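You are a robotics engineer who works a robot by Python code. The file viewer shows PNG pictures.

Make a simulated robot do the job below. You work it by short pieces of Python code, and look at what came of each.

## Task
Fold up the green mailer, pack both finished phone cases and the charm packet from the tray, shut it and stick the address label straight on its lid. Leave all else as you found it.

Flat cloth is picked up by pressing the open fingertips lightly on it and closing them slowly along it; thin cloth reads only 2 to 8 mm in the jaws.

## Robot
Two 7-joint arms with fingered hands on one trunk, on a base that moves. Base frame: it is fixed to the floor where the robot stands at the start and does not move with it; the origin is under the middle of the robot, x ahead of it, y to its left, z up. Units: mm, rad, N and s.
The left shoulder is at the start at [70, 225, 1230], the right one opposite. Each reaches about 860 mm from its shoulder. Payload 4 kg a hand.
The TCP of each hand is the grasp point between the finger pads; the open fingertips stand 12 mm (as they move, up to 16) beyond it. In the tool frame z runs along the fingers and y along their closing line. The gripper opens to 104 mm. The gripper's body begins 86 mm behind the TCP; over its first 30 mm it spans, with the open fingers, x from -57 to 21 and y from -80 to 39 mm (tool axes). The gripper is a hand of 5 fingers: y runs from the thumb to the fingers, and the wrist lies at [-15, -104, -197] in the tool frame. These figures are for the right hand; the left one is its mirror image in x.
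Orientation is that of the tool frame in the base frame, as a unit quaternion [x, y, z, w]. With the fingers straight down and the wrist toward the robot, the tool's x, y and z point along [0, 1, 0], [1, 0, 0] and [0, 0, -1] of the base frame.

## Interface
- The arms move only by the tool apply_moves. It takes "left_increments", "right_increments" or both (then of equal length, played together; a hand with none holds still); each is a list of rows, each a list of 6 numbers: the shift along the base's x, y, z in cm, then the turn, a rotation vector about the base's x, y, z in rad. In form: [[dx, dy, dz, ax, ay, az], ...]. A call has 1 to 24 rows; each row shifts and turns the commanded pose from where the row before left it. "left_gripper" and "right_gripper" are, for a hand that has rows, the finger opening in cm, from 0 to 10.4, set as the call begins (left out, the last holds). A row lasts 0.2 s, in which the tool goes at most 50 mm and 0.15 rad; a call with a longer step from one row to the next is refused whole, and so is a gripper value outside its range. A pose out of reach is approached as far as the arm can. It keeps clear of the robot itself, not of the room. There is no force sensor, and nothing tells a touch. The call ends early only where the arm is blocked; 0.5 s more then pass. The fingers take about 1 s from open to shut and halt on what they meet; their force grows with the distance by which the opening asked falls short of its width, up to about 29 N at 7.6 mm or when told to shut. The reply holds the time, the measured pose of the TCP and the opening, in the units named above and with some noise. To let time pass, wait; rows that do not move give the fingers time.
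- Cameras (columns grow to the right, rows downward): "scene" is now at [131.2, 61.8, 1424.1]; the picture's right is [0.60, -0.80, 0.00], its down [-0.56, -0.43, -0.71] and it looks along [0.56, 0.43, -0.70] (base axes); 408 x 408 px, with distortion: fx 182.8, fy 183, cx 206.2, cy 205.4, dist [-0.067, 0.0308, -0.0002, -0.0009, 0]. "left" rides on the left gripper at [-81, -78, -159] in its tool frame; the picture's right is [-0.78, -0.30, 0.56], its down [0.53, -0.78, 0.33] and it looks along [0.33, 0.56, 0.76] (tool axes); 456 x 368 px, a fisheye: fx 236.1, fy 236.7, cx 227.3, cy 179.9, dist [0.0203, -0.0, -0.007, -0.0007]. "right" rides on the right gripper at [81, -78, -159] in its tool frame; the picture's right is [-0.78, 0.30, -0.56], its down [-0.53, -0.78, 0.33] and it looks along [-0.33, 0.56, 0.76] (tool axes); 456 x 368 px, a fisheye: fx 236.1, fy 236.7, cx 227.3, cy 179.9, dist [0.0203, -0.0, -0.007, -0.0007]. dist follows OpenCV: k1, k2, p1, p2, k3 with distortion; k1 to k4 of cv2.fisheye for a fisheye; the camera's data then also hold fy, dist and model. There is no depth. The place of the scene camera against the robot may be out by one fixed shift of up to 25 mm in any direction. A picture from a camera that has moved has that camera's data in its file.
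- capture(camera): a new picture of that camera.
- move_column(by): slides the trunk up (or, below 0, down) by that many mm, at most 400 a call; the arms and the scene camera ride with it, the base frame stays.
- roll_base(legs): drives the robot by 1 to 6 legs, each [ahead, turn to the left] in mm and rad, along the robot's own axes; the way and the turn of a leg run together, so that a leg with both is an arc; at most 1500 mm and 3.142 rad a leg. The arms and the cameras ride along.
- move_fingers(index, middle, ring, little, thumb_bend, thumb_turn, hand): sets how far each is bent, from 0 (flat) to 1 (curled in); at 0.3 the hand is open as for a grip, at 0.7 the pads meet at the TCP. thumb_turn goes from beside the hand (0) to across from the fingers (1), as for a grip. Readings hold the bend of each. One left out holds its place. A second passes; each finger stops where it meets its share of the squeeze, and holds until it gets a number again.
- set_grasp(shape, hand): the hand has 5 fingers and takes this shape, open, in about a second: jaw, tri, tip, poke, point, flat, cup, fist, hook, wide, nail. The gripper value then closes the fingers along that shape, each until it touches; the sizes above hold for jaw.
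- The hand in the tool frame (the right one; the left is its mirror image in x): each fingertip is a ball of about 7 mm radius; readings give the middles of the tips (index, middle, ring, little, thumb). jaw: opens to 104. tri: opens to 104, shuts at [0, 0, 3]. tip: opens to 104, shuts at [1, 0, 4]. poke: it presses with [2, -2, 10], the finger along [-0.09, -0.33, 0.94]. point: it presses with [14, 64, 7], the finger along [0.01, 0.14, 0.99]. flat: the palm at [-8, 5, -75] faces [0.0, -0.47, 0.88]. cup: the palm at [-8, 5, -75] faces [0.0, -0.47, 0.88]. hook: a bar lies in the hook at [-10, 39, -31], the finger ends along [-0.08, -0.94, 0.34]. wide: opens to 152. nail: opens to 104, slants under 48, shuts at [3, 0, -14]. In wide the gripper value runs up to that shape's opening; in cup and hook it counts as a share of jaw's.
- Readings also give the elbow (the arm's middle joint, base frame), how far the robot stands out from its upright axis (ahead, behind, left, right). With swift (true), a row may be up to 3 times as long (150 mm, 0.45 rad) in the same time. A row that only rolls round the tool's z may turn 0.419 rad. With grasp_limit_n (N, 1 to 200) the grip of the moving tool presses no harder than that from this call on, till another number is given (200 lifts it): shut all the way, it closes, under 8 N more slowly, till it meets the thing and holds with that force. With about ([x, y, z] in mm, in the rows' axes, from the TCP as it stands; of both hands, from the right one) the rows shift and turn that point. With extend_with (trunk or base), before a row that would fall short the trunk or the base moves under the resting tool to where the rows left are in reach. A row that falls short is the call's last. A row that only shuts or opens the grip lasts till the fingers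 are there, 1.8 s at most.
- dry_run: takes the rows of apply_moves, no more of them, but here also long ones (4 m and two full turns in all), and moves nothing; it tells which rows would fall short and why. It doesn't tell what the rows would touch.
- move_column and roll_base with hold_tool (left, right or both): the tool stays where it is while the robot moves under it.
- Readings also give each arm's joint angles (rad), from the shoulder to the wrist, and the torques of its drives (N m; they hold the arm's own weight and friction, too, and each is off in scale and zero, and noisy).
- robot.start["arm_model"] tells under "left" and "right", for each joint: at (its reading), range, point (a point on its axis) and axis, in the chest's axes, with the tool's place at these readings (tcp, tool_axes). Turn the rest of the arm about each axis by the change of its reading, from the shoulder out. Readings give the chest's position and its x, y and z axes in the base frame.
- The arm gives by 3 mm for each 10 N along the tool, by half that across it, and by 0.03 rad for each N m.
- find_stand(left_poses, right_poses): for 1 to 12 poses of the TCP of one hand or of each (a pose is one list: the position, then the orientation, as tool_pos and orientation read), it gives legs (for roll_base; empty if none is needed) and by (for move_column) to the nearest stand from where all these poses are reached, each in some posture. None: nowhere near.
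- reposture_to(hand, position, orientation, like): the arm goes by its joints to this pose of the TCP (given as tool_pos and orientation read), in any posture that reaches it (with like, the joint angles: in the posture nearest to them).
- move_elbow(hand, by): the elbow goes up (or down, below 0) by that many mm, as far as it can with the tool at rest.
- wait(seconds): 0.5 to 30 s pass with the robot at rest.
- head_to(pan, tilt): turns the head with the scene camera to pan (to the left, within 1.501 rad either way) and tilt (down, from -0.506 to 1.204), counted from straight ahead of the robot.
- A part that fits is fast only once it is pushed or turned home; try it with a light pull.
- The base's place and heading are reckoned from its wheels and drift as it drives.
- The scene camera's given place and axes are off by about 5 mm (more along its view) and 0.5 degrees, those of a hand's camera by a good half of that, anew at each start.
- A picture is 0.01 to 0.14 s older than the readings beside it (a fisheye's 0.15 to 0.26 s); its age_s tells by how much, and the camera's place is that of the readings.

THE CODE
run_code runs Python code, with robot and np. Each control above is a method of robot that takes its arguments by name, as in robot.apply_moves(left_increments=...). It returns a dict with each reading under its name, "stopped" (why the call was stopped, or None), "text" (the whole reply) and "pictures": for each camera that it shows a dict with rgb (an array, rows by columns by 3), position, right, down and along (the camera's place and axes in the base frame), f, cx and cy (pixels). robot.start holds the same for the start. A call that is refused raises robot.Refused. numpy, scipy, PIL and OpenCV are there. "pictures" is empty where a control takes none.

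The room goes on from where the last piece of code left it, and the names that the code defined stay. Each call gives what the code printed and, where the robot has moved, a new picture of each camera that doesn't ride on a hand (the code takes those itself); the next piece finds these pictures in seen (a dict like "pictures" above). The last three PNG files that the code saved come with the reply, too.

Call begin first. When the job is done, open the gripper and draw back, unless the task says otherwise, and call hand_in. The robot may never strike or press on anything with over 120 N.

Request:
begin()

```text
The code runs in /workdir/runs/start0.
t: 0.0
left_tool_pos: [190.8, 587.5, 1068.6]
left_orientation: [0.707, 0.707, 0.0, 0.0]
left_opening: 103.7
left_shape: jaw
left_bend: [0.3, 0.3, 0.3, 0.3, 0.3, 0.97]
left_fingertips: [[-6.0, 57.6, 3.1], [10.4, 58.6, 3.8], [27.5, 59.5, 0.0], [43.4, 57.1, -18.8], [-0.3, -58.6, 2.1]]
left_joint angles: [-0.817, 0.71, 1.62, 2.002, 1.546, -1.714, -0.433]
left_joint torques: [-3.51, 9.03, 5.18, 1.86, 0.29, 0.62, 0.1]
left_elbow: [-104.5, 455.0, 1067.9]
right_tool_pos: [609.9, 25.2, 1075.0]
right_orientation: [0.707, 0.708, 0.001, 0.0]
right_opening: 103.4
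right_shape: jaw
right_bend: [0.3, 0.3, 0.3, 0.3, 0.3, 0.97]
right_fingertips: [[5.7, 58.0, 2.7], [-11.4, 59.4, 4.1], [-28.2, 59.6, -0.5], [-42.6, 57.3, -18.6], [0.4, -58.4, 1.8]]
right_joint angles: [1.463, 0.201, -1.293, 1.496, 0.831, -1.59, 1.182]
right_joint torques: [17.32, -1.4, 6.27, 0.98, -0.65, 0.46, -0.07]
right_elbow: [396.9, -275.7, 1201.7]
trunk travel left (down, up): [-725.0, 215.0]
robot x, y, heading: [-1.6, -2.2, 0.002]
stands out: [686.0, 270.0, 652.0, 341.0]
chest position: [0.4, 0.9, 1230.6]
chest axes: [[1.0, 0.0, -0.0001], [0.0, 1.0, -0.0002], [0.0001, 0.0002, 1.0]]
head pan, tilt: [0.649, 0.782]
at 0 s; pictures: scene
```

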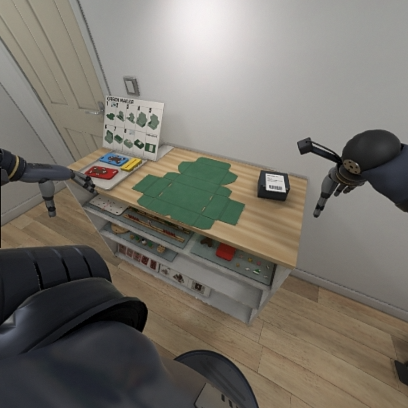

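```python
from PIL import Image
import json
print(robot.start.keys())
print(robot.start['arm_model'])
for c in ['scene','left','right']:
    r=robot.capture(camera=c)
    p=r['pictures'][c]
    print(c,{k:v for k,v in p.items() if k!='rgb'})
    Image.fromarray(p['rgb']).resize((p['rgb'].shape[1]*3,p['rgb'].shape[0]*3),Image.LANCZOS).save(f'{c}.png')
print(r['text'])
```

```text
dict_keys(['stopped', 'text', 't', 'left_tool_pos', 'left_orientation', 'left_opening', 'left_shape', 'left_bend', 'left_fingertips', 'left_joint angles', 'left_joint torques', 'left_elbow', 'right_tool_pos', 'right_orientation', 'right_opening', 'right_shape', 'right_bend', 'right_fingertips', 'right_joint angles', 'right_joint torques', 'right_elbow', 'trunk travel left (down, up)', 'robot x, y, heading', 'stands out', 'chest position', 'chest axes', 'head pan, tilt', 'pictures', 'arm_model'])
{'left': {'at': [-0.81629, 0.70965, 1.61967, 2.00259, 1.54566, -1.71391, -0.43302], 'range': [[-1.15192, 2.96706], [-0.40143, 2.56563], [-2.56563, 2.56563], [0.03491, 2.51327], [-2.86234, 2.86234], [-2.00713, 2.00713], [-3.00197, 3.00197]], 'point': [[69.8, 154.7, 0.1], [69.8, 224.7, 0.1], [15.1, 289.3, -51.3], [-103.7, 455.0, -161.7], [-47.4, 514.3, -102.1], [85.7, 601.9, 35.9], [118.8, 601.9, -8.0]], 'axis': [[0.0, -1.0, -0.0002], [0.685, 0.0002, -0.7286], [0.5527, -0.6517, 0.5195], [0.7073, 0.0371, -0.7059], [-0.6316, -0.4152, -0.6547], [0.3351, -0.9077, 0.2524], [-0.6019, -0.0002, 0.7986]], 'slides': [False, False, False, False, False, False, False], 'tcp': [190.2, 586.9, -161.4], 'tool_axes': [[-0.0001, 1.0, 0.0002], [1.0, 0.0001, 0.0001], [0.0001, 0.0002, -1.0]]}, 'right': {'at': [1.46206, 0.20036, -1.29311, 1.49592, 0.8306, -1.58947, 1.18141], 'range': [[-1.15192, 2.96706], [-0.40143, 2.56563], [-2.56563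, 2.56563], [0.03491, 2.51327], [-2.86234, 2.86234], [-2.00713, 2.00713], [-3.00197, 3.00197]], 'point': [[69.8, -155.3, 0.0], [69.8, -225.3, 0.0], [166.3, -245.0, -10.5], [395.7, -272.1, -30.0], [443.8, -185.7, -8.4], [505.5, 9.2, 42.9], [538.5, 9.2, -1.0]], 'axis': [[0.0, -1.0, -0.0002], [-0.1085, 0.0002, -0.9941], [0.9742, -0.1991, -0.1063], [0.05, -0.2689, 0.9619], [0.2923, 0.9248, 0.2433], [0.7389, -0.38, 0.5565], [0.6015, -0.0001, -0.7989]], 'slides': [False, False, False, False, False, False, False], 'tcp': [609.8, 24.2, -154.4], 'tool_axes': [[0.0004, 1.0, 0.0001], [1.0, -0.0004, -0.0004], [-0.0004, 0.0001, -1.0]]}}
scene {'position': array([ 131.2,   61.8, 1424.1]), 'right': array([ 6.045e-01, -7.966e-01,  1.000e-04]), 'down': array([-0.5616, -0.4263, -0.7092]), 'along': array([ 0.5649,  0.4287, -0.705 ]), 'f': 182.8, 'cx': 206.2, 'cy': 205.4, 'fy': 183.0, 'dist': array([-0.067 ,  0.0308, -0.0002, -0.0009,  0.    ]), 'model': 'radial', 'age_s': 0.049}
left {'position': array([ 110.6,  506.6, 1228. ]), 'right': array([-0.2968, -0.7756, -0.5571]), 'down': array([-0.7764,  0.5357, -0.3321]), 'along': array([ 0.5559,  0.334 , -0.7612]), 'f': 236.1, 'cx': 227.3, 'cy': 179.9, 'fy': 236.7, 'dist': array([ 0.0203, -0.    , -0.007 , -0.0007]), 'model': 'fisheye', 'age_s': 0.202}
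right {'position': array([ 532.9,  105.8, 1234.1]), 'right': array([ 0.2946, -0.7757,  0.5582]), 'down': array([-0.7776, -0.534 , -0.3318]), 'along': array([ 0.5554, -0.3362, -0.7606]), 'f': 236.1, 'cx': 227.3, 'cy': 179.9, 'fy': 236.7, 'dist': array([ 0.0203, -0.    , -0.007 , -0.0007]), 'model': 'fisheye', 'age_s': 0.196}
taken
at 0 s; pictures: scene.png, left.png, right.png
```

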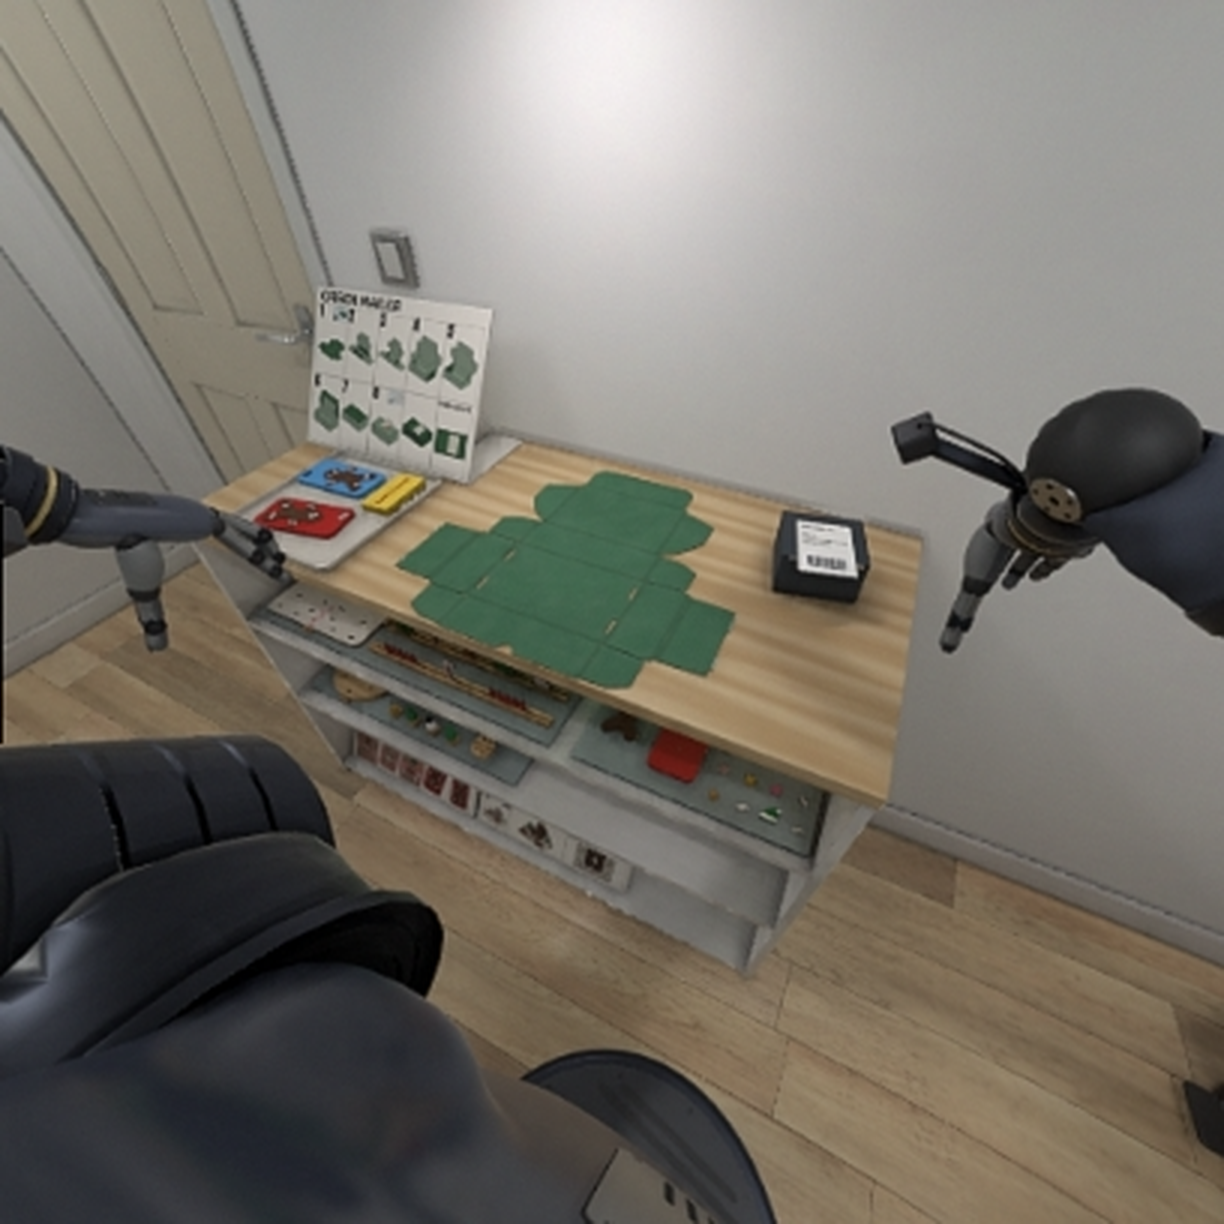

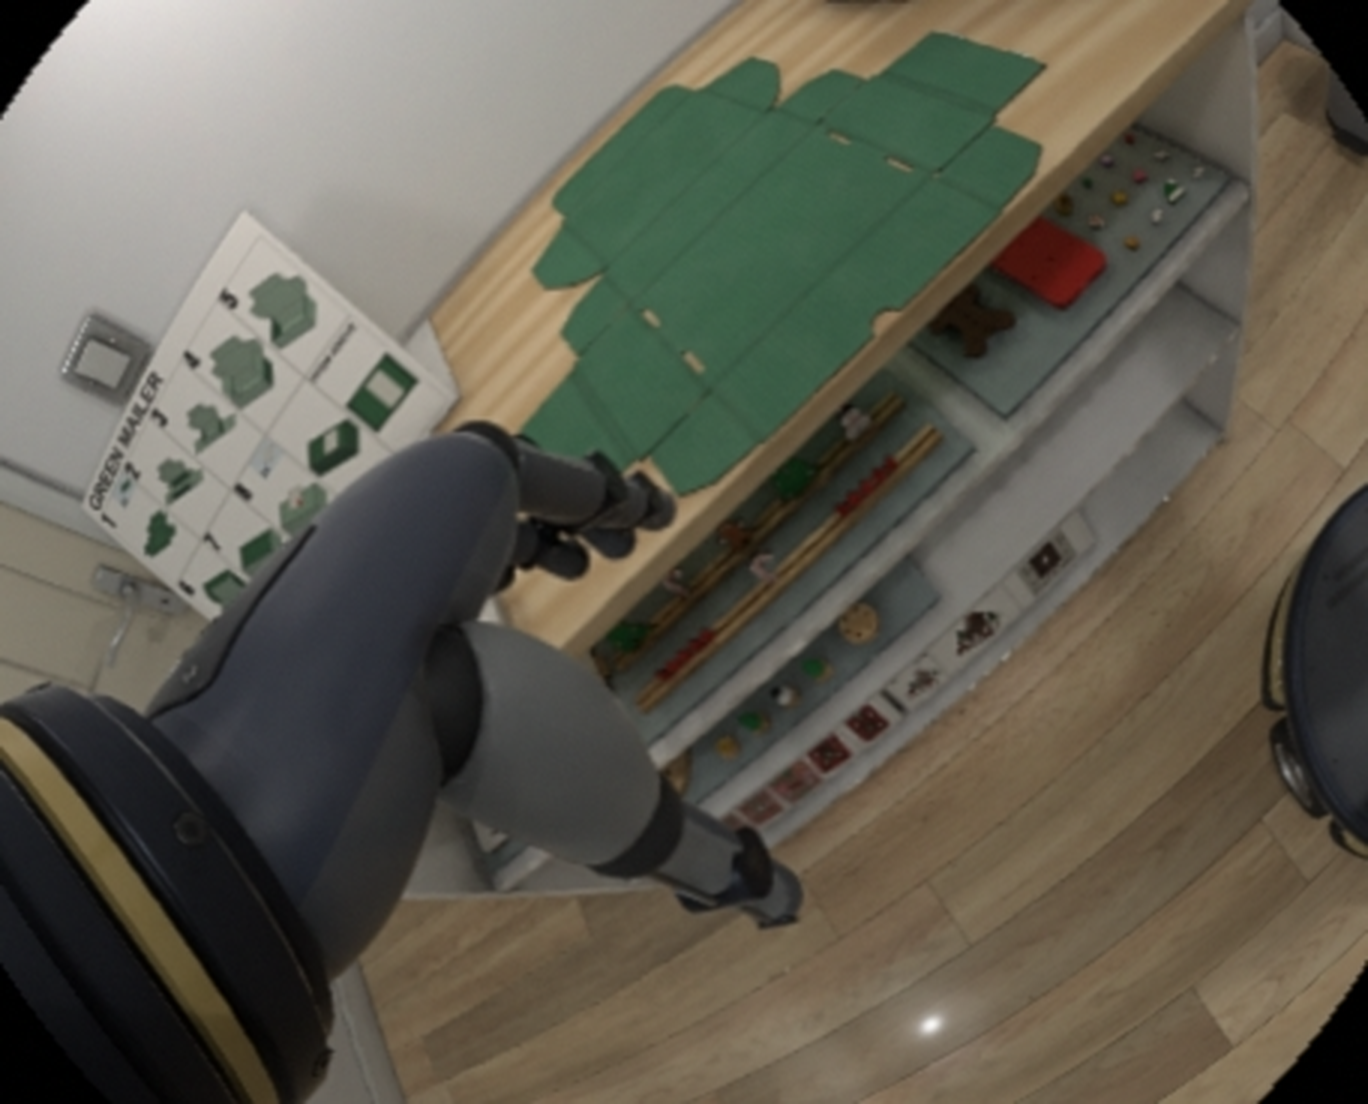

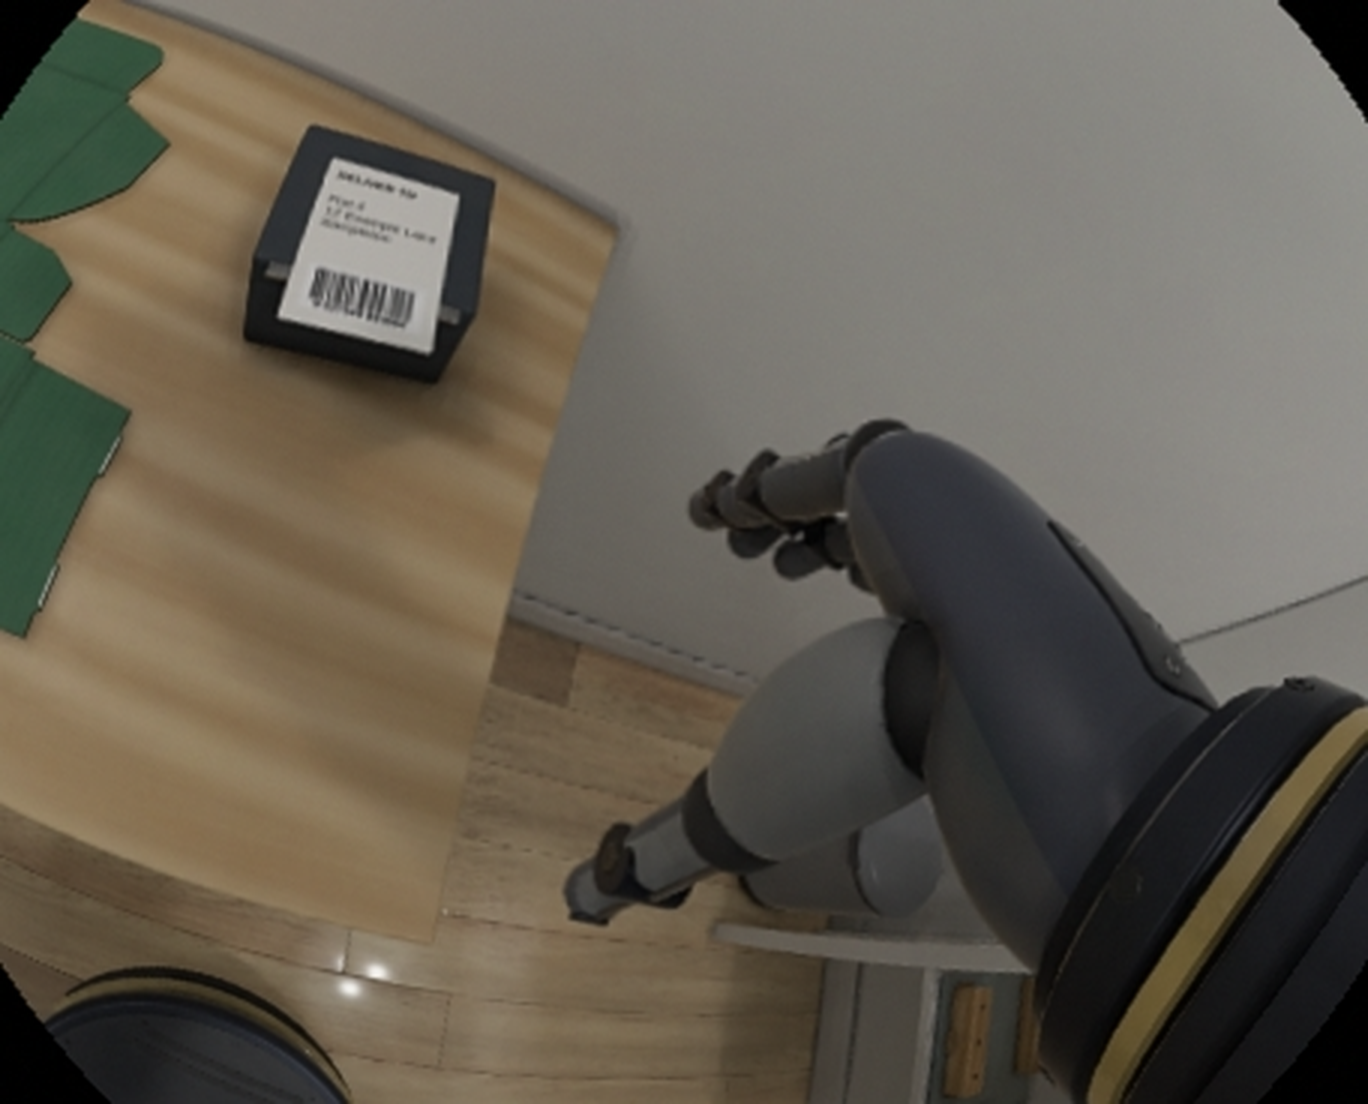

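```python
import cv2
from scipy.spatial.transform import Rotation as Rot
from PIL import ImageDraw
np.set_printoptions(precision=3,suppress=True,linewidth=150)
def cap(c):
    r=robot.capture(camera=c); return r['pictures'][c]
def KD(p):
    return np.array([[p['f'],0,p['cx']],[0,p.get('fy',p['f']),p['cy']],[0,0,1.]]),np.array(p['dist'],float)
def Rc(p): return np.stack([p['right'],p['down'],p['along']],1).astype(float)
def ray(p,uv):
    K,D=KD(p); uv=np.array(uv,float).reshape(-1,1,2)
    if p['model']=='fisheye':
        xd=(uv[:,0,0]-K[0,2])/K[0,0]; yd=(uv[:,0,1]-K[1,2])/K[1,1]
        td=np.hypot(xd,yd); th=td.copy()
        for _ in range(20):
            th=td/(1+D[0]*th**2+D[1]*th**4+D[2]*th**6+D[3]*th**8)
        s=np.sin(th)/np.maximum(td,1e-9)
        d=np.stack([xd*s,yd*s,np.cos(th)],1)
    else:
        n=cv2.undistortPointsIter(uv,K,D,None,None,(cv2.TERM_CRITERIA_COUNT|cv2.TERM_CRITERIA_EPS,50,1e-9)).reshape(-1,2)
        d=np.c_[n,np.ones(len(n))]; d/=np.linalg.norm(d,axis=1)[:,None]
    return d@Rc(p).T
def proj(p,X):
    X=np.array(X,float).reshape(-1,3); c=(X-p['position'])@Rc(p); K,D=KD(p)
    if p['model']=='fisheye':
        r=np.hypot(c[:,0],c[:,1]); th=np.arctan2(r,c[:,2])
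        td=th*(1+D[0]*th**2+D[1]*th**4+D[2]*th**6+D[3]*th**8)
        s=td/np.maximum(r,1e-9); x=c[:,0]*s;y=c[:,1]*s
        x[th>1.45]=99
    else:
        z=np.maximum(c[:,2],1e-3); a=c[:,0]/z;b=c[:,1]/z; r2=a*a+b*b
        k=1+D[0]*r2+D[1]*r2**2+D[4]*r2**3
        x=a*k+2*D[2]*a*b+D[3]*(r2+2*a*a); y=b*k+D[2]*(r2+2*b*b)+2*D[3]*a*b
    return np.stack([K[0,0]*x+K[0,2],K[1,1]*y+K[1,2]],1)
def onz(p,uv,z):
    d=ray(p,uv); t=(z-p['position'][2])/d[:,2]; return p['position']+d*t[:,None]
def tri(obs):
    A=np.zeros((3,3));b=np.zeros(3);L=[]
    for p,uv in obs:
        d=ray(p,uv)[0]; M=np.eye(3)-np.outer(d,d); A+=M;b+=M@p['position'];L.append((M,p['position']))
    X=np.linalg.solve(A,b); return X,[round(float(np.linalg.norm(M@(X-o))),1) for M,o in L]
def u3(u,v,s=3): return ((u+.5)/s-.5,(v+.5)/s-.5)
def save(p,name,s=3,crop=None):
    im=Image.fromarray(p['rgb'])
    if crop: im=im.crop(crop)
    im.resize((int(im.width*s),int(im.height*s)),Image.BICUBIC).save(name)
S0=cap('scene');L0=cap('left');R0=cap('right')
print(tri([(S0,u3(735,612)),(L0,u3(932,32)),(R0,u3(130,411))]))
print(tri([(S0,u3(707,676)),(L0,u3(1046,66)),(R0,u3(25,637))]))
print(tri([(S0,u3(713,526)),(L0,u3(754,58)),(R0,u3(169,146))]))
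print(tri([(S0,u3(921,540)),(R0,u3(619,232))]))
print(tri([(S0,u3(887,800)),(R0,u3(432,942))]))
print(tri([(S0,u3(492,308)),(L0,u3(246,212))]))
print(tri([(S0,u3(318,287)),(L0,u3(82,510))]))
```

```text
(array([661.472, 264.078, 885.291]), [5.8, 3.1, 3.3])
(array([539.136, 237.397, 883.937]), [6.2, 4.4, 2.4])
(array([819.607, 390.668, 884.283]), [7.9, 3.6, 4.4])
(array([944.009,  98.243, 927.127]), [1.4, 1.4])
(array([510.724,  -0.326, 891.138]), [1.9, 1.9])
(array([ 827.67 ,  868.676, 1144.938]), [1.1, 1.1])
(array([ 747.778, 1302.682, 1140.812]), [4.3, 4.3])
at 0 s; pictures: none, as the robot has not moved
```

```python
def ortho(p,z,x0,x1,y0,y1,s=1.0,grid=50,org=np.zeros(2),ang=0.0):
    # picture: up = +x, left = +y, in a frame at org turned by ang
    H=int((x1-x0)*s);W=int((y1-y0)*s)
    xs=x1-(np.arange(H)+.5)/s; ys=y1-(np.arange(W)+.5)/s
    Y,X=np.meshgrid(ys,xs); c,sn=np.cos(ang),np.sin(ang)
    P=np.stack([org[0]+c*X-sn*Y,org[1]+sn*X+c*Y,np.full_like(X,z)],-1).reshape(-1,3)
    uv=proj(p,P).reshape(H,W,2).astype(np.float32)
    im=cv2.remap(np.ascontiguousarray(p['rgb']),uv[...,0],uv[...,1],cv2.INTER_CUBIC)
    im=Image.fromarray(im)
    if grid:
        d=ImageDraw.Draw(im,'RGBA')
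        for x in np.arange(np.ceil(x0/grid)*grid,x1,grid):
            v=(x1-x)*s; d.line([0,v,W,v],fill=(255,255,0,60)); d.text((2,v),str(int(x)),fill=(255,0,0,255))
        for y in np.arange(np.ceil(y0/grid)*grid,y1,grid):
            u=(y1-y)*s; d.line([u,0,u,H],fill=(255,255,0,60)); d.text((u+1,2),str(int(y)),fill=(255,0,0,255))
    return im
ortho(S0,890,250,1100,-100,1400,0.9).save('a.png')
ortho(L0,890,250,1100,-100,1400,0.9).save('b.png')
ortho(R0,890,250,1100,-100,1400,0.9).save('c.png')
```

```text
at 0 s; pictures: a.png, b.png, c.png
```

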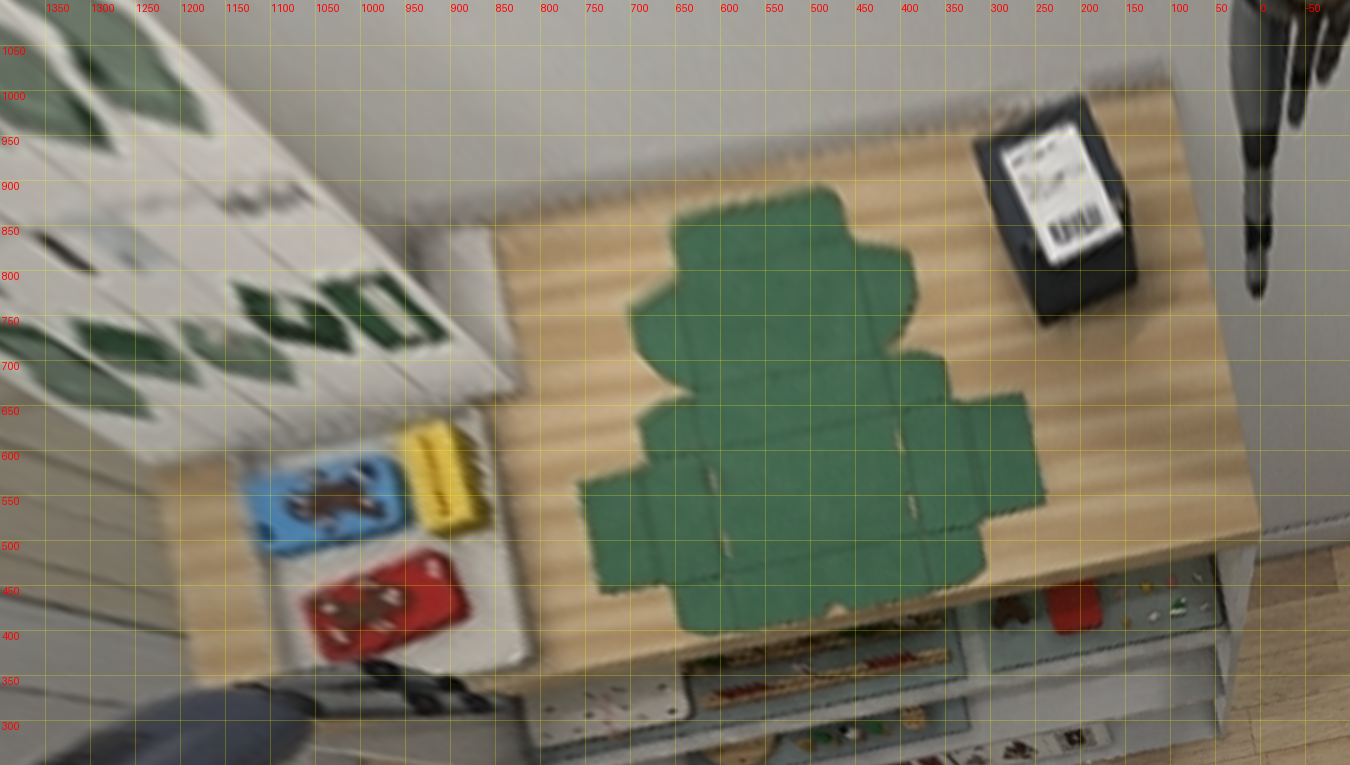

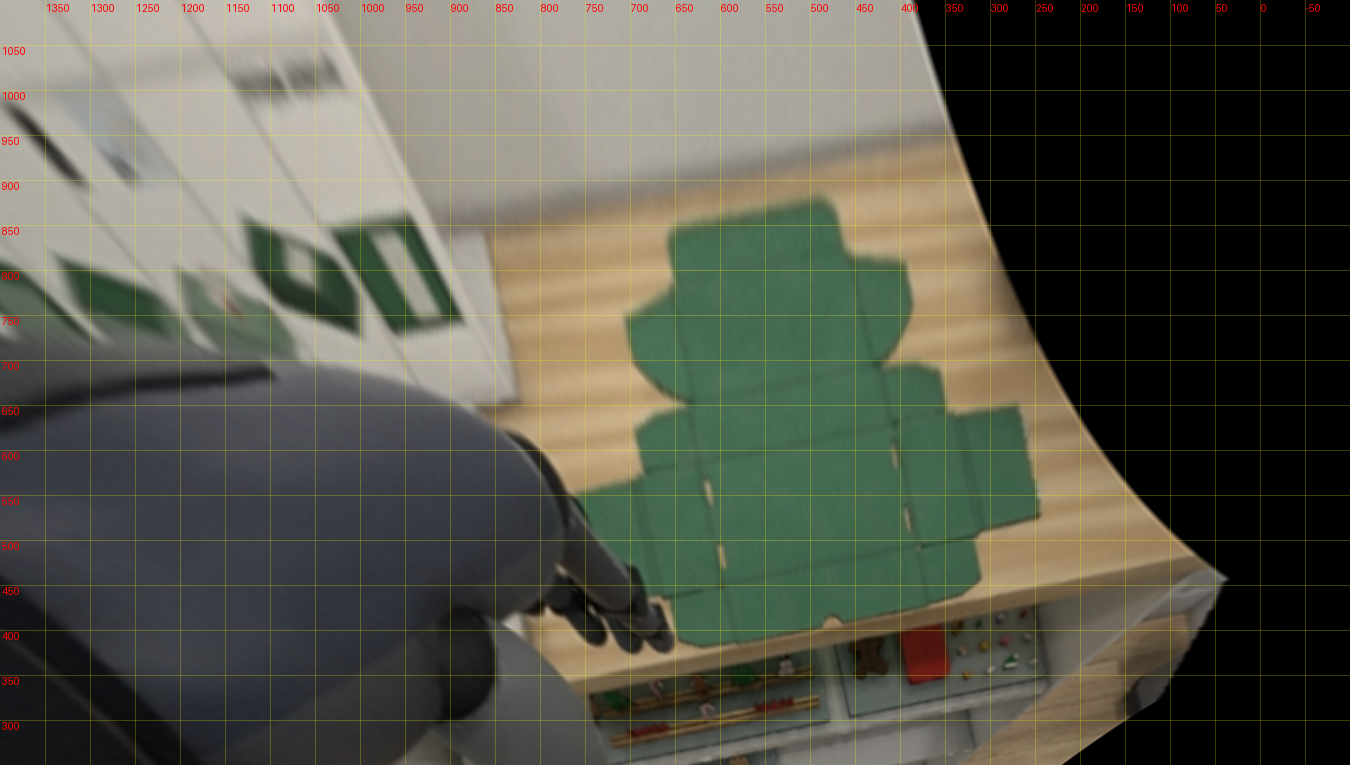

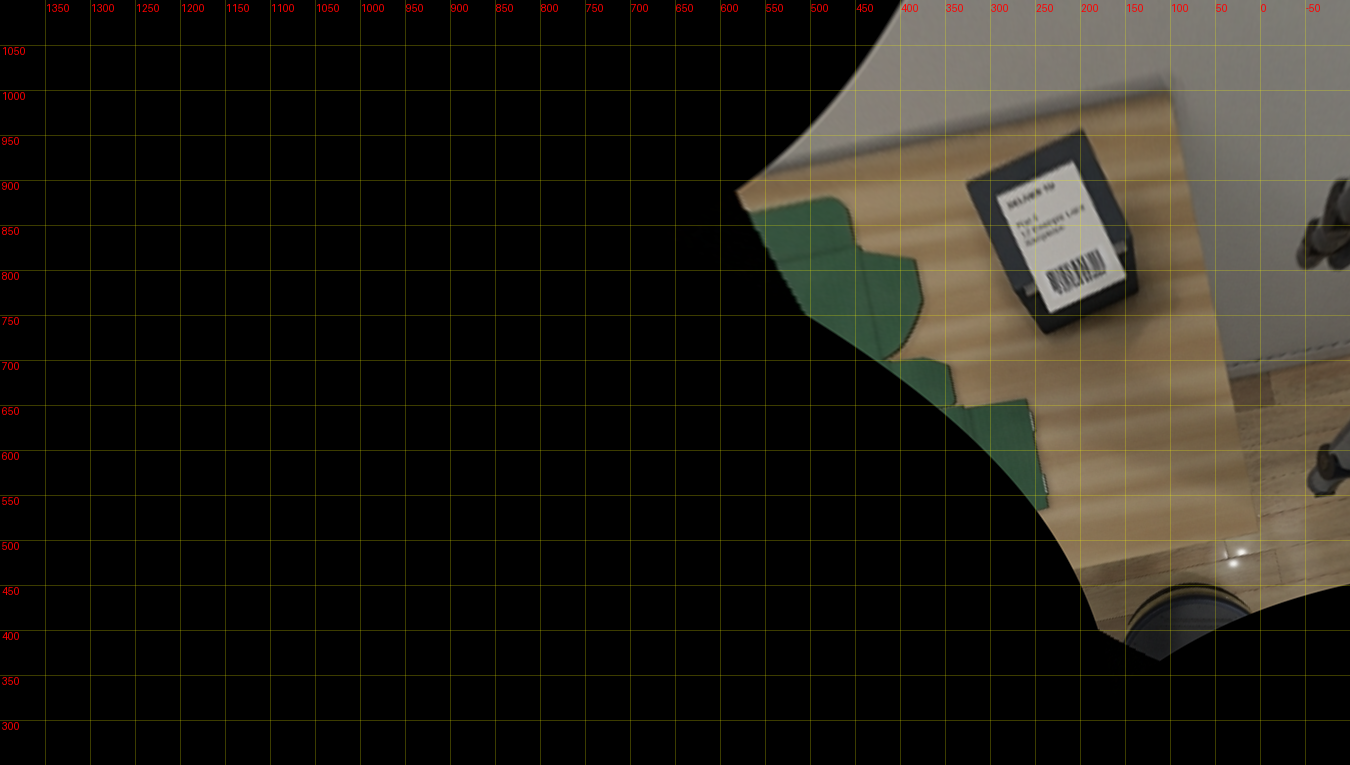

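```python
ims=[]
for pan,tilt in [(1.5,0.7),(-1.5,0.7),(0,1.2),(-0.7,0.7)]:
    r=robot.head_to(pan=pan,tilt=tilt)
    p=cap('scene'); ims.append(p['rgb'])
print(r['text'])
Image.fromarray(np.vstack([np.hstack(ims[:2]),np.hstack(ims[2:])])).resize((1400,1400),Image.BICUBIC).save('a.png')
```

```text
t: 8.0
left_tool_pos: [190.8, 587.5, 1068.6]
left_orientation: [0.707, 0.707, 0.0, 0.0]
left_opening: 103.7
left_shape: jaw
left_bend: [0.3, 0.3, 0.3, 0.3, 0.3, 0.97]
left_fingertips: [[-6.0, 57.6, 3.1], [10.4, 58.6, 3.8], [27.5, 59.5, 0.0], [43.4, 57.1, -18.8], [-0.3, -58.6, 2.1]]
left_joint angles: [-0.817, 0.71, 1.62, 2.002, 1.546, -1.714, -0.433]
left_joint torques: [-3.69, 9.0, 5.22, 1.79, 0.32, 0.61, 0.09]
left_elbow: [-104.5, 455.0, 1067.9]
right_tool_pos: [609.9, 25.2, 1075.0]
right_orientation: [0.707, 0.708, 0.001, 0.0]
right_opening: 103.4
right_shape: jaw
right_bend: [0.3, 0.3, 0.3, 0.3, 0.3, 0.97]
right_fingertips: [[5.7, 58.0, 2.7], [-11.4, 59.4, 4.1], [-28.2, 59.6, -0.5], [-42.6, 57.3, -18.6], [0.4, -58.4, 1.8]]
right_joint angles: [1.463, 0.201, -1.293, 1.496, 0.831, -1.59, 1.182]
right_joint torques: [17.02, -1.65, 6.0, 0.7, -0.72, 0.45, 0.03]
right_elbow: [396.9, -275.7, 1201.7]
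trunk travel left (down, up): [-725.0, 215.0]
robot x, y, heading: [-1.6, -2.2, 0.002]
stands out: [686.0, 270.0, 651.0, 341.0]
chest position: [0.3, 0.8, 1230.6]
chest axes: [[1.0, 0.0, -0.0001], [0.0, 1.0, -0.0002], [0.0001, 0.0002, 1.0]]
head pan, tilt: [-0.698, 0.702]
at 8 s; pictures: scene, a.png
```

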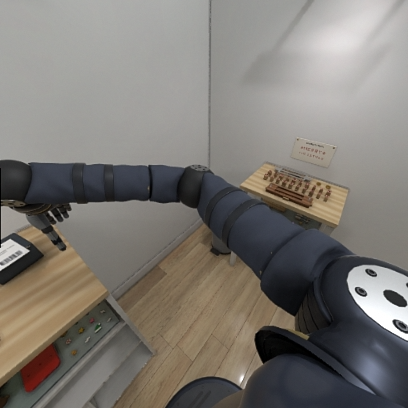

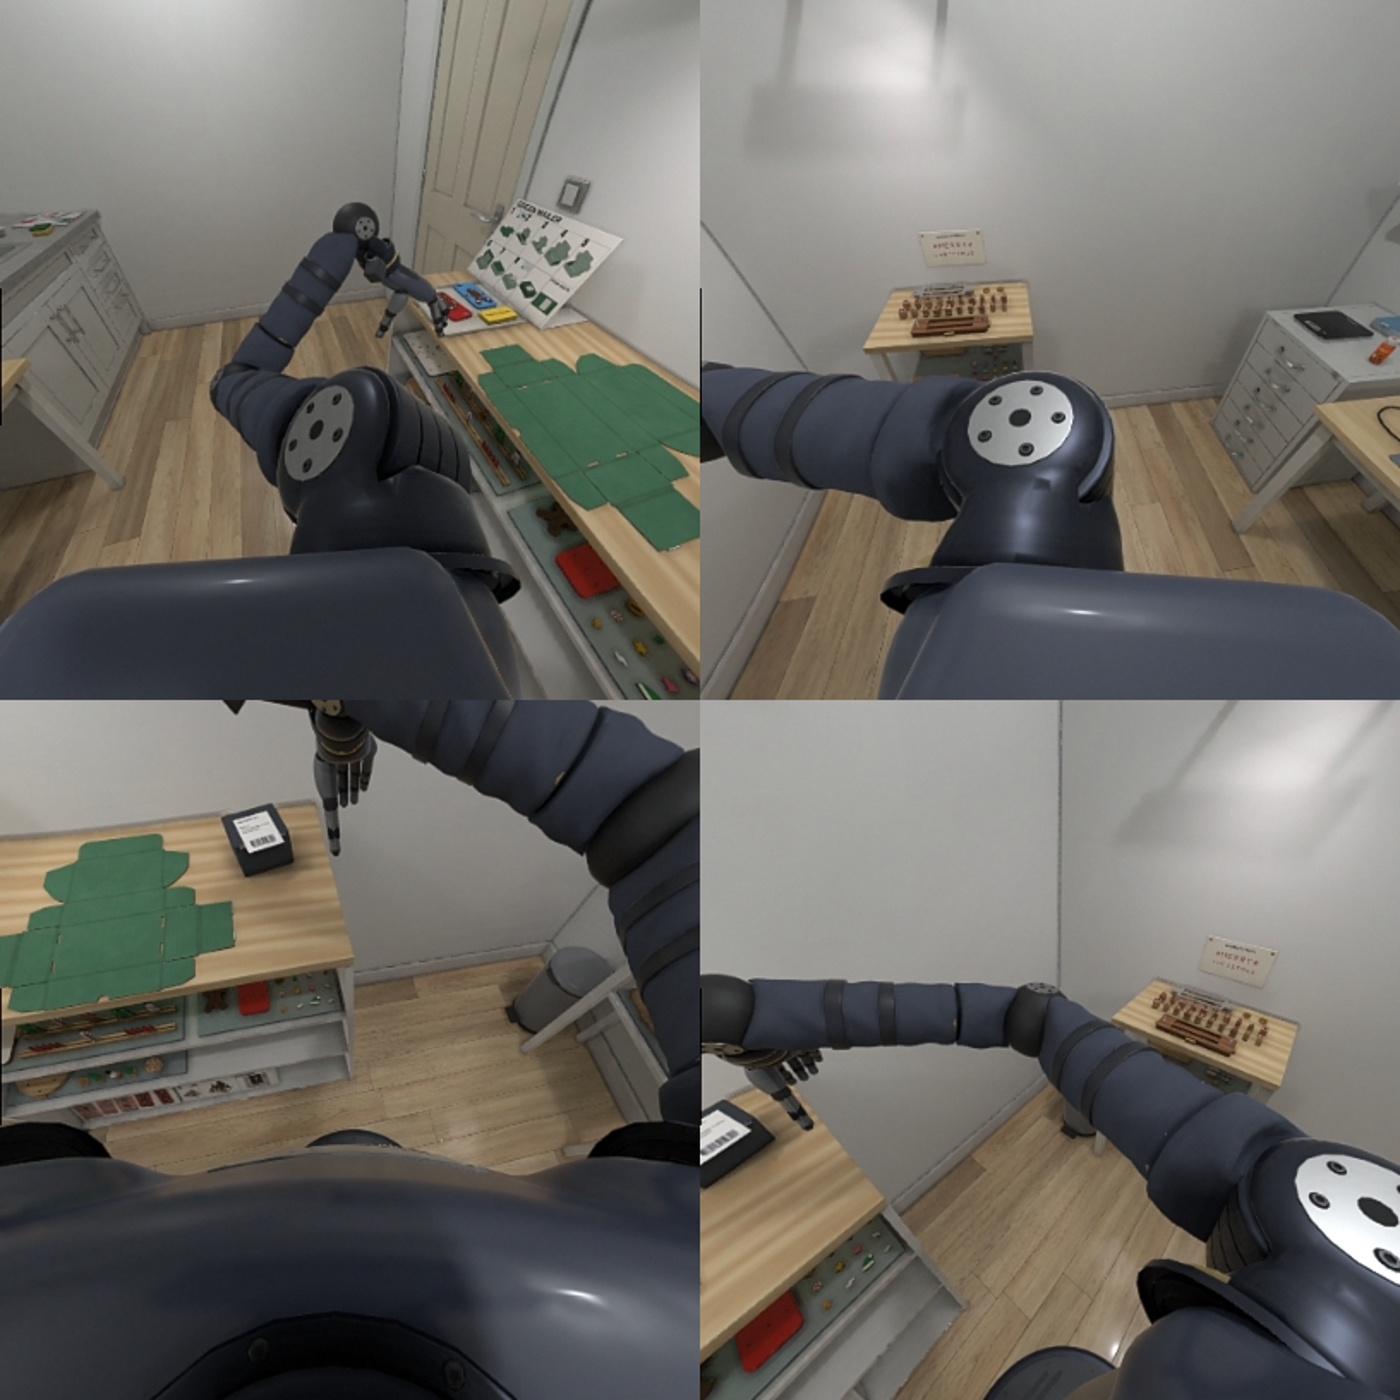

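```python
ST={}
def upd(r):
    ST.update({k:v for k,v in r.items() if k not in('pictures','text')}); ST['text']=r['text']
    if r.get('stopped'): print('STOPPED:',r['stopped'])
    return r
upd(r)
def meas(h): return np.array(ST[h+'_tool_pos'],float),Rot.from_quat(ST[h+'_orientation'])
CMD={}
def sync(h=None):
    for k in ([h] if h else ['left','right']): CMD[k]=meas(k)
sync()
DOWN=Rot.from_matrix(np.array([[0,1,0],[1,0,0],[0,0,-1.]]).T)
def rows_between(a,b,n):
    dp=(b[0]-a[0])/n/10; rv=(b[1]*a[1].inv()).as_rotvec()/n
    return [list(map(float,np.r_[dp,rv]))]*n
def nrows(a,b,step,astep):
    return max(1,int(np.ceil(np.linalg.norm(b[0]-a[0])/step-1e-9)),int(np.ceil((b[1]*a[1].inv()).magnitude()/astep-1e-9)))
def path(L=None,R=None,step=40,astep=0.13,lg=None,rg=None,dry=False,**kw):
    # L,R lists of (pos,Rot) in base frame (equal length if both)
    W={'left':L,'right':R}; hs=[h for h in W if W[h] is not None]
    cur={h:CMD[h] for h in hs}; rows={h:[] for h in hs}
    for i in range(len(W[hs[0]])):
        tg={h:(np.array(W[h][i][0],float),W[h][i][1] if W[h][i][1] is not None else cur[h][1]) for h in hs}
        n=max(nrows(cur[h],tg[h],step,astep) for h in hs)
        for h in hs: rows[h]+=rows_between(cur[h],tg[h],n); cur[h]=tg[h]
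    N=len(rows[hs[0]])
    if dry:
        r=robot.dry_run(**{h+'_increments':rows[h] for h in hs}); print(r['text']); return r
    for k in range(0,N,24):
        a={h+'_increments':rows[h][k:k+24] for h in hs}
        if k==0:
            if lg is not None: a['left_gripper']=lg
            if rg is not None: a['right_gripper']=rg
        r=upd(robot.apply_moves(**a,**kw))
        if r['stopped']:
            for h in hs: sync(h)
            print(r['text'][:300]); return False
    for h in hs: CMD[h]=cur[h]
    return True
def show(hs=('left','right')):
    for h in hs:
        p,R=meas(h); print(h,'pos',p,'err',p-CMD[h][0],'rerr',(R*CMD[h][1].inv()).as_rotvec(),'open',ST[h+'_opening'],'q',ST[h+'_joint angles'],'elb',ST[h+'_elbow'])
path(L=[([380,260,1100],DOWN)],R=[([380,-260,1100],DOWN)])
show(); print(ST['text'])
upd(robot.head_to(pan=0,tilt=0.9));
```

```text
left pos [ 295.5  407.  1084.9] err [-84.5 147.  -15.1] rerr [0. 0. 0.] open 103.8 q [-0.77, 0.96, 1.344, 2.512, 1.438, -1.585, 0.339] elb [-48.2, 506.0, 1102.8]
right pos [ 470.8 -147.4 1090.7] err [ 90.8 112.6  -9.3] rerr [ 0.001 -0.001  0.001] open 103.7 q [1.384, 0.813, -1.143, 2.265, 1.009, -1.735, 1.281] elb [305.9, -453.5, 1194.3]
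t: 9.8
left_tool_pos: [295.5, 407.0, 1084.9]
left_orientation: [0.707, 0.707, 0.0, 0.0]
left_opening: 103.8
left_shape: jaw
left_bend: [0.3, 0.3, 0.3, 0.3, 0.3, 0.97]
left_fingertips: [[-6.0, 57.6, 3.1], [10.4, 58.6, 3.8], [27.5, 59.5, 0.0], [43.4, 57.1, -18.8], [-0.3, -58.6, 2.1]]
left_joint angles: [-0.77, 0.96, 1.344, 2.512, 1.438, -1.585, 0.339]
left_joint torques: [0.43, 7.85, 4.6, -0.34, -0.27, 0.79, 0.04]
left_elbow: [-48.2, 506.0, 1102.8]
left hand out of reach, approached as far as the arm can: row 6 (row 6: joint 4 at its end (1 is at the shoulder); short by 19.0 mm and 0.0 rad)
right_tool_pos: [470.8, -147.4, 1090.7]
right_orientation: [0.707, 0.708, 0.001, 0.0]
right_opening: 103.7
right_shape: jaw
right_bend: [0.3, 0.3, 0.3, 0.3, 0.3, 0.97]
right_fingertips: [[5.7, 58.0, 2.7], [-11.4, 59.4, 4.1], [-28.2, 59.6, -0.5], [-42.6, 57.3, -18.6], [0.4, -58.4, 1.8]]
right_joint angles: [1.384, 0.813, -1.143, 2.265, 1.009, -1.735, 1.281]
right_joint torques: [12.38, -0.53, 5.68, -0.47, -0.64, 0.3, -0.13]
right_elbow: [305.9, -453.5, 1194.3]
left joints allow a turn about the tool's z of: [3.665, 0.0]
right joints allow a turn about the tool's z of: [2.269, -4.014]
trunk travel left (down, up): [-725.0, 215.0]
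robot x, y, heading: [-1.6, -2.2, 0.002]
stands out: [547.0, 270.0, 574.0, 525.0]
chest position: [0.5, 1.4, 1230.6]
chest axes: [[1.0, 0.0001, -0.0002], [-0.0001, 1.0, -0.0007], [0.0002, 0.0007, 1.0]]
head pan, tilt: [-0.698, 0.702]
at 11 s; pictures: scene
```

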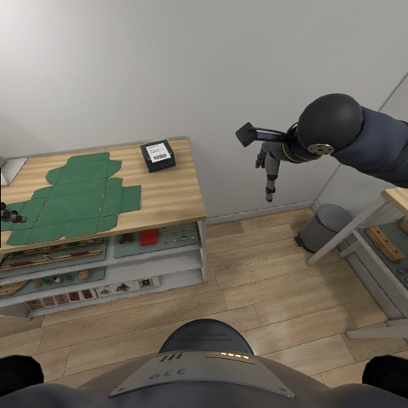

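```python
def flags(r):
    return [l for l in r['text'].split('\n') if any(w in l for w in('out of reach','blocked','short by','stopped','backed'))]
def path(L=None,R=None,step=40,astep=0.13,lg=None,rg=None,dry=False,**kw):
    W={'left':L,'right':R}; hs=[h for h in W if W[h] is not None]
    cur={h:CMD[h] for h in hs}; rows={h:[] for h in hs}
    for i in range(len(W[hs[0]])):
        tg={h:(np.array(W[h][i][0],float),W[h][i][1] if W[h][i][1] is not None else cur[h][1]) for h in hs}
        n=max(nrows(cur[h],tg[h],step,astep) for h in hs)
        for h in hs: rows[h]+=rows_between(cur[h],tg[h],n); cur[h]=tg[h]
    N=len(rows[hs[0]])
    if dry:
        r=robot.dry_run(**{h+'_increments':rows[h] for h in hs}); print(r['text']); return r
    for k in range(0,N,24):
        a={h+'_increments':rows[h][k:k+24] for h in hs}
        if k==0:
            if lg is not None: a['left_gripper']=lg
            if rg is not None: a['right_gripper']=rg
        r=upd(robot.apply_moves(**a,**kw))
        if r['stopped'] or flags(r):
            for h in hs: sync(h)
            print('!!',flags(r)); return False
    for h in hs: CMD[h]=cur[h]
    return True
sync()
upd(robot.move_column(by=130)); sync()
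path(L=[([400,300,1130],DOWN)],R=[([400,-300,1130],DOWN)]); show()
tx,ty=70,405
a=np.arctan2(ty+2,tx+1.6); d=np.hypot(ty+2,tx+1.6)
r=upd(robot.roll_base(legs=[[0,float(a)],[float(d),0],[0,float(0.2-a)]])); sync()
print(r['text'])
```

```text
!! ['left hand out of reach, approached as far as the arm can: row 1 (row 1: joint 4 at its end (1 is at the shoulder); short by 24.0 mm and 0.0 rad)']
left pos [ 303.3  402.9 1211.5] err [0. 0. 0.] rerr [0. 0. 0.] open 103.8 q [-0.784, 0.99, 1.314, 2.513, 1.415, -1.555, 0.375] elb [-44.4, 511.7, 1237.2]
right pos [ 457.1 -176.3 1202.3] err [0. 0. 0.] rerr [0. 0. 0.] open 103.7 q [1.326, 0.941, -1.133, 2.339, 0.997, -1.672, 1.253] elb [280.2, -484.4, 1313.3]
t: 24.2
left_tool_pos: [278.5, 861.4, 1212.2]
left_orientation: [0.632, 0.775, -0.002, 0.001]
left_opening: 103.8
left_shape: jaw
left_bend: [0.3, 0.3, 0.3, 0.3, 0.3, 0.97]
left_fingertips: [[-6.0, 57.6, 3.1], [10.4, 58.6, 3.8], [27.5, 59.5, 0.0], [43.4, 57.1, -18.8], [-0.3, -58.6, 2.1]]
left_joint angles: [-0.78, 0.991, 1.312, 2.51, 1.421, -1.553, 0.365]
left_joint torques: [0.47, 7.53, 4.94, -0.29, -0.36, 0.67, 0.06]
left_elbow: [-81.6, 899.1, 1235.8]
right_tool_pos: [551.1, 327.4, 1202.4]
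right_orientation: [0.629, 0.777, 0.001, -0.001]
right_opening: 103.7
right_shape: jaw
right_bend: [0.3, 0.3, 0.3, 0.3, 0.3, 0.97]
right_fingertips: [[5.7, 58.0, 2.7], [-11.4, 59.4, 4.1], [-28.2, 59.6, -0.5], [-42.6, 57.3, -18.6], [0.4, -58.4, 1.8]]
right_joint angles: [1.325, 0.939, -1.131, 2.339, 0.997, -1.674, 1.253]
right_joint torques: [10.68, 1.09, 6.01, -0.16, -0.7, 0.46, -0.17]
right_elbow: [438.1, -3.5, 1315.8]
trunk travel left (down, up): [-853.0, 87.0]
robot x, y, heading: [65.4, 408.1, 0.211]
stands out: [533.0, 270.0, 579.0, 553.0]
chest position: [67.7, 405.7, 1357.4]
chest axes: [[0.9777, 0.21, -0.0001], [-0.21, 0.9777, 0.0001], [0.0001, -0.0001, 1.0]]
head pan, tilt: [0.0, 0.902]
at 24 s; pictures: scene
```

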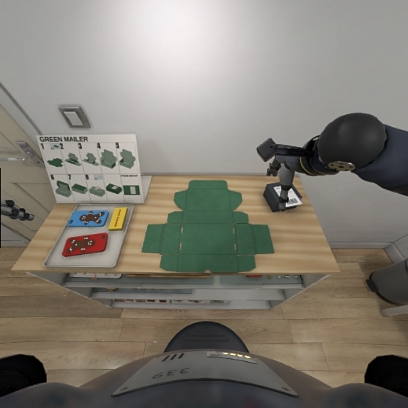

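```python
WO=np.array([65.4,408.1,0.]); WR=Rot.from_rotvec([0,0,0.211])
def b2w(p): return WR.inv().apply(np.array(p,float)-WO)
def w2b(p): return WR.apply(np.array(p,float))+WO
def cap(c):
    p=dict(robot.capture(camera=c)['pictures'][c]); p['position']=b2w(p['position'])
    for k in('right','down','along'): p[k]=WR.inv().apply(p[k])
    return p
def meas(h): return b2w(ST[h+'_tool_pos']),WR.inv()*Rot.from_quat(ST[h+'_orientation'])
def rows_between(a,b,n):
    dp=WR.apply(b[0]-a[0])/n/10; rv=WR.apply((b[1]*a[1].inv()).as_rotvec())/n
    return [list(map(float,np.r_[dp,rv]))]*n
def show(hs=('left','right')):
    for h in hs:
        p,R=meas(h); print(h,'pos',p.round(1),'err',(p-CMD[h][0]).round(1),'rerr',(R*CMD[h][1].inv()).as_rotvec(),'open',ST[h+'_opening'],'q',ST[h+'_joint angles'],'elb',b2w(ST[h+'_elbow']).round(0))
sync()
AM=robot.start['arm_model']
def chest():
    return b2w(ST['chest position']),WR.inv()*Rot.from_matrix(np.array(ST['chest axes']).T)
def fk(h,q,full=False):
    m=AM[h]; R=np.eye(3);t=np.zeros(3);pts=[];axs=[]
    for i in range(7):
        a=np.array(m['axis'][i]);a/=np.linalg.norm(a);p=np.array(m['point'][i])
        pts.append(R@p+t);axs.append(R@a)
        Ri=Rot.from_rotvec(a*(q[i]-m['at'][i])).as_matrix()
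        t=R@(p-Ri@p)+t;R=R@Ri
    P=R@np.array(m['tcp'])+t; O=R@np.array(m['tool_axes']).T
    cp,cR=chest(); cm=cR.as_matrix()
    if full: return cm@P+cp,cm@O,np.array(pts)@cm.T+cp,np.array(axs)@cm.T
    return cm@P+cp,Rot.from_matrix(cm@O)
for h in('left','right'):
    P,O=fk(h,ST[h+'_joint angles']); print(P,meas(h)[0],(O*meas(h)[1].inv()).magnitude())
def ik(h,pos,R,q0=None,it=150):
    rng=np.array(AM[h]['range']); q=np.array(ST[h+'_joint angles'] if q0 is None else q0,float); mid=rng.mean(1);w=(rng[:,1]-rng[:,0])/2
    Rm=R.as_matrix()
    for k in range(it):
        P,O,pts,axs=fk(h,q,True)
        e=np.r_[(pos-P)/300,Rot.from_matrix(Rm@O.T).as_rotvec()]
        J=np.vstack([np.cross(axs,P-pts).T/300,axs.T])
        Jp=J.T@np.linalg.inv(J@J.T+1e-3*np.eye(6))
        g=-((q-mid)/w)**5*0.15*(k<it-20)
        dq=Jp@e+(np.eye(7)-Jp@J)@g
        dq*=min(1,0.25/max(1e-9,np.abs(dq).max()))
        q=np.clip(q+dq,rng[:,0]+.02,rng[:,1]-.02)
        if k>25 and np.abs(dq).max()<1e-3: break
    P,O,pts,axs=fk(h,q,True)
    return q,np.linalg.norm(pos-P),Rot.from_matrix(Rm@O.T).magnitude(),pts
S1=cap('scene')
ortho(S1,890,300,900,-550,900,1.0).save('a.png'); save(S1,'b.png',4,(10,110,360,290))
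```

```text
[ 304.577  398.34  1211.061] [ 303.312  398.615 1212.2  ] 0.0019213533052570891
[ 458.655 -179.7   1202.07 ] [ 458.026 -180.634 1202.4  ] 0.003585599399355864
at 24 s; pictures: a.png, b.png
```

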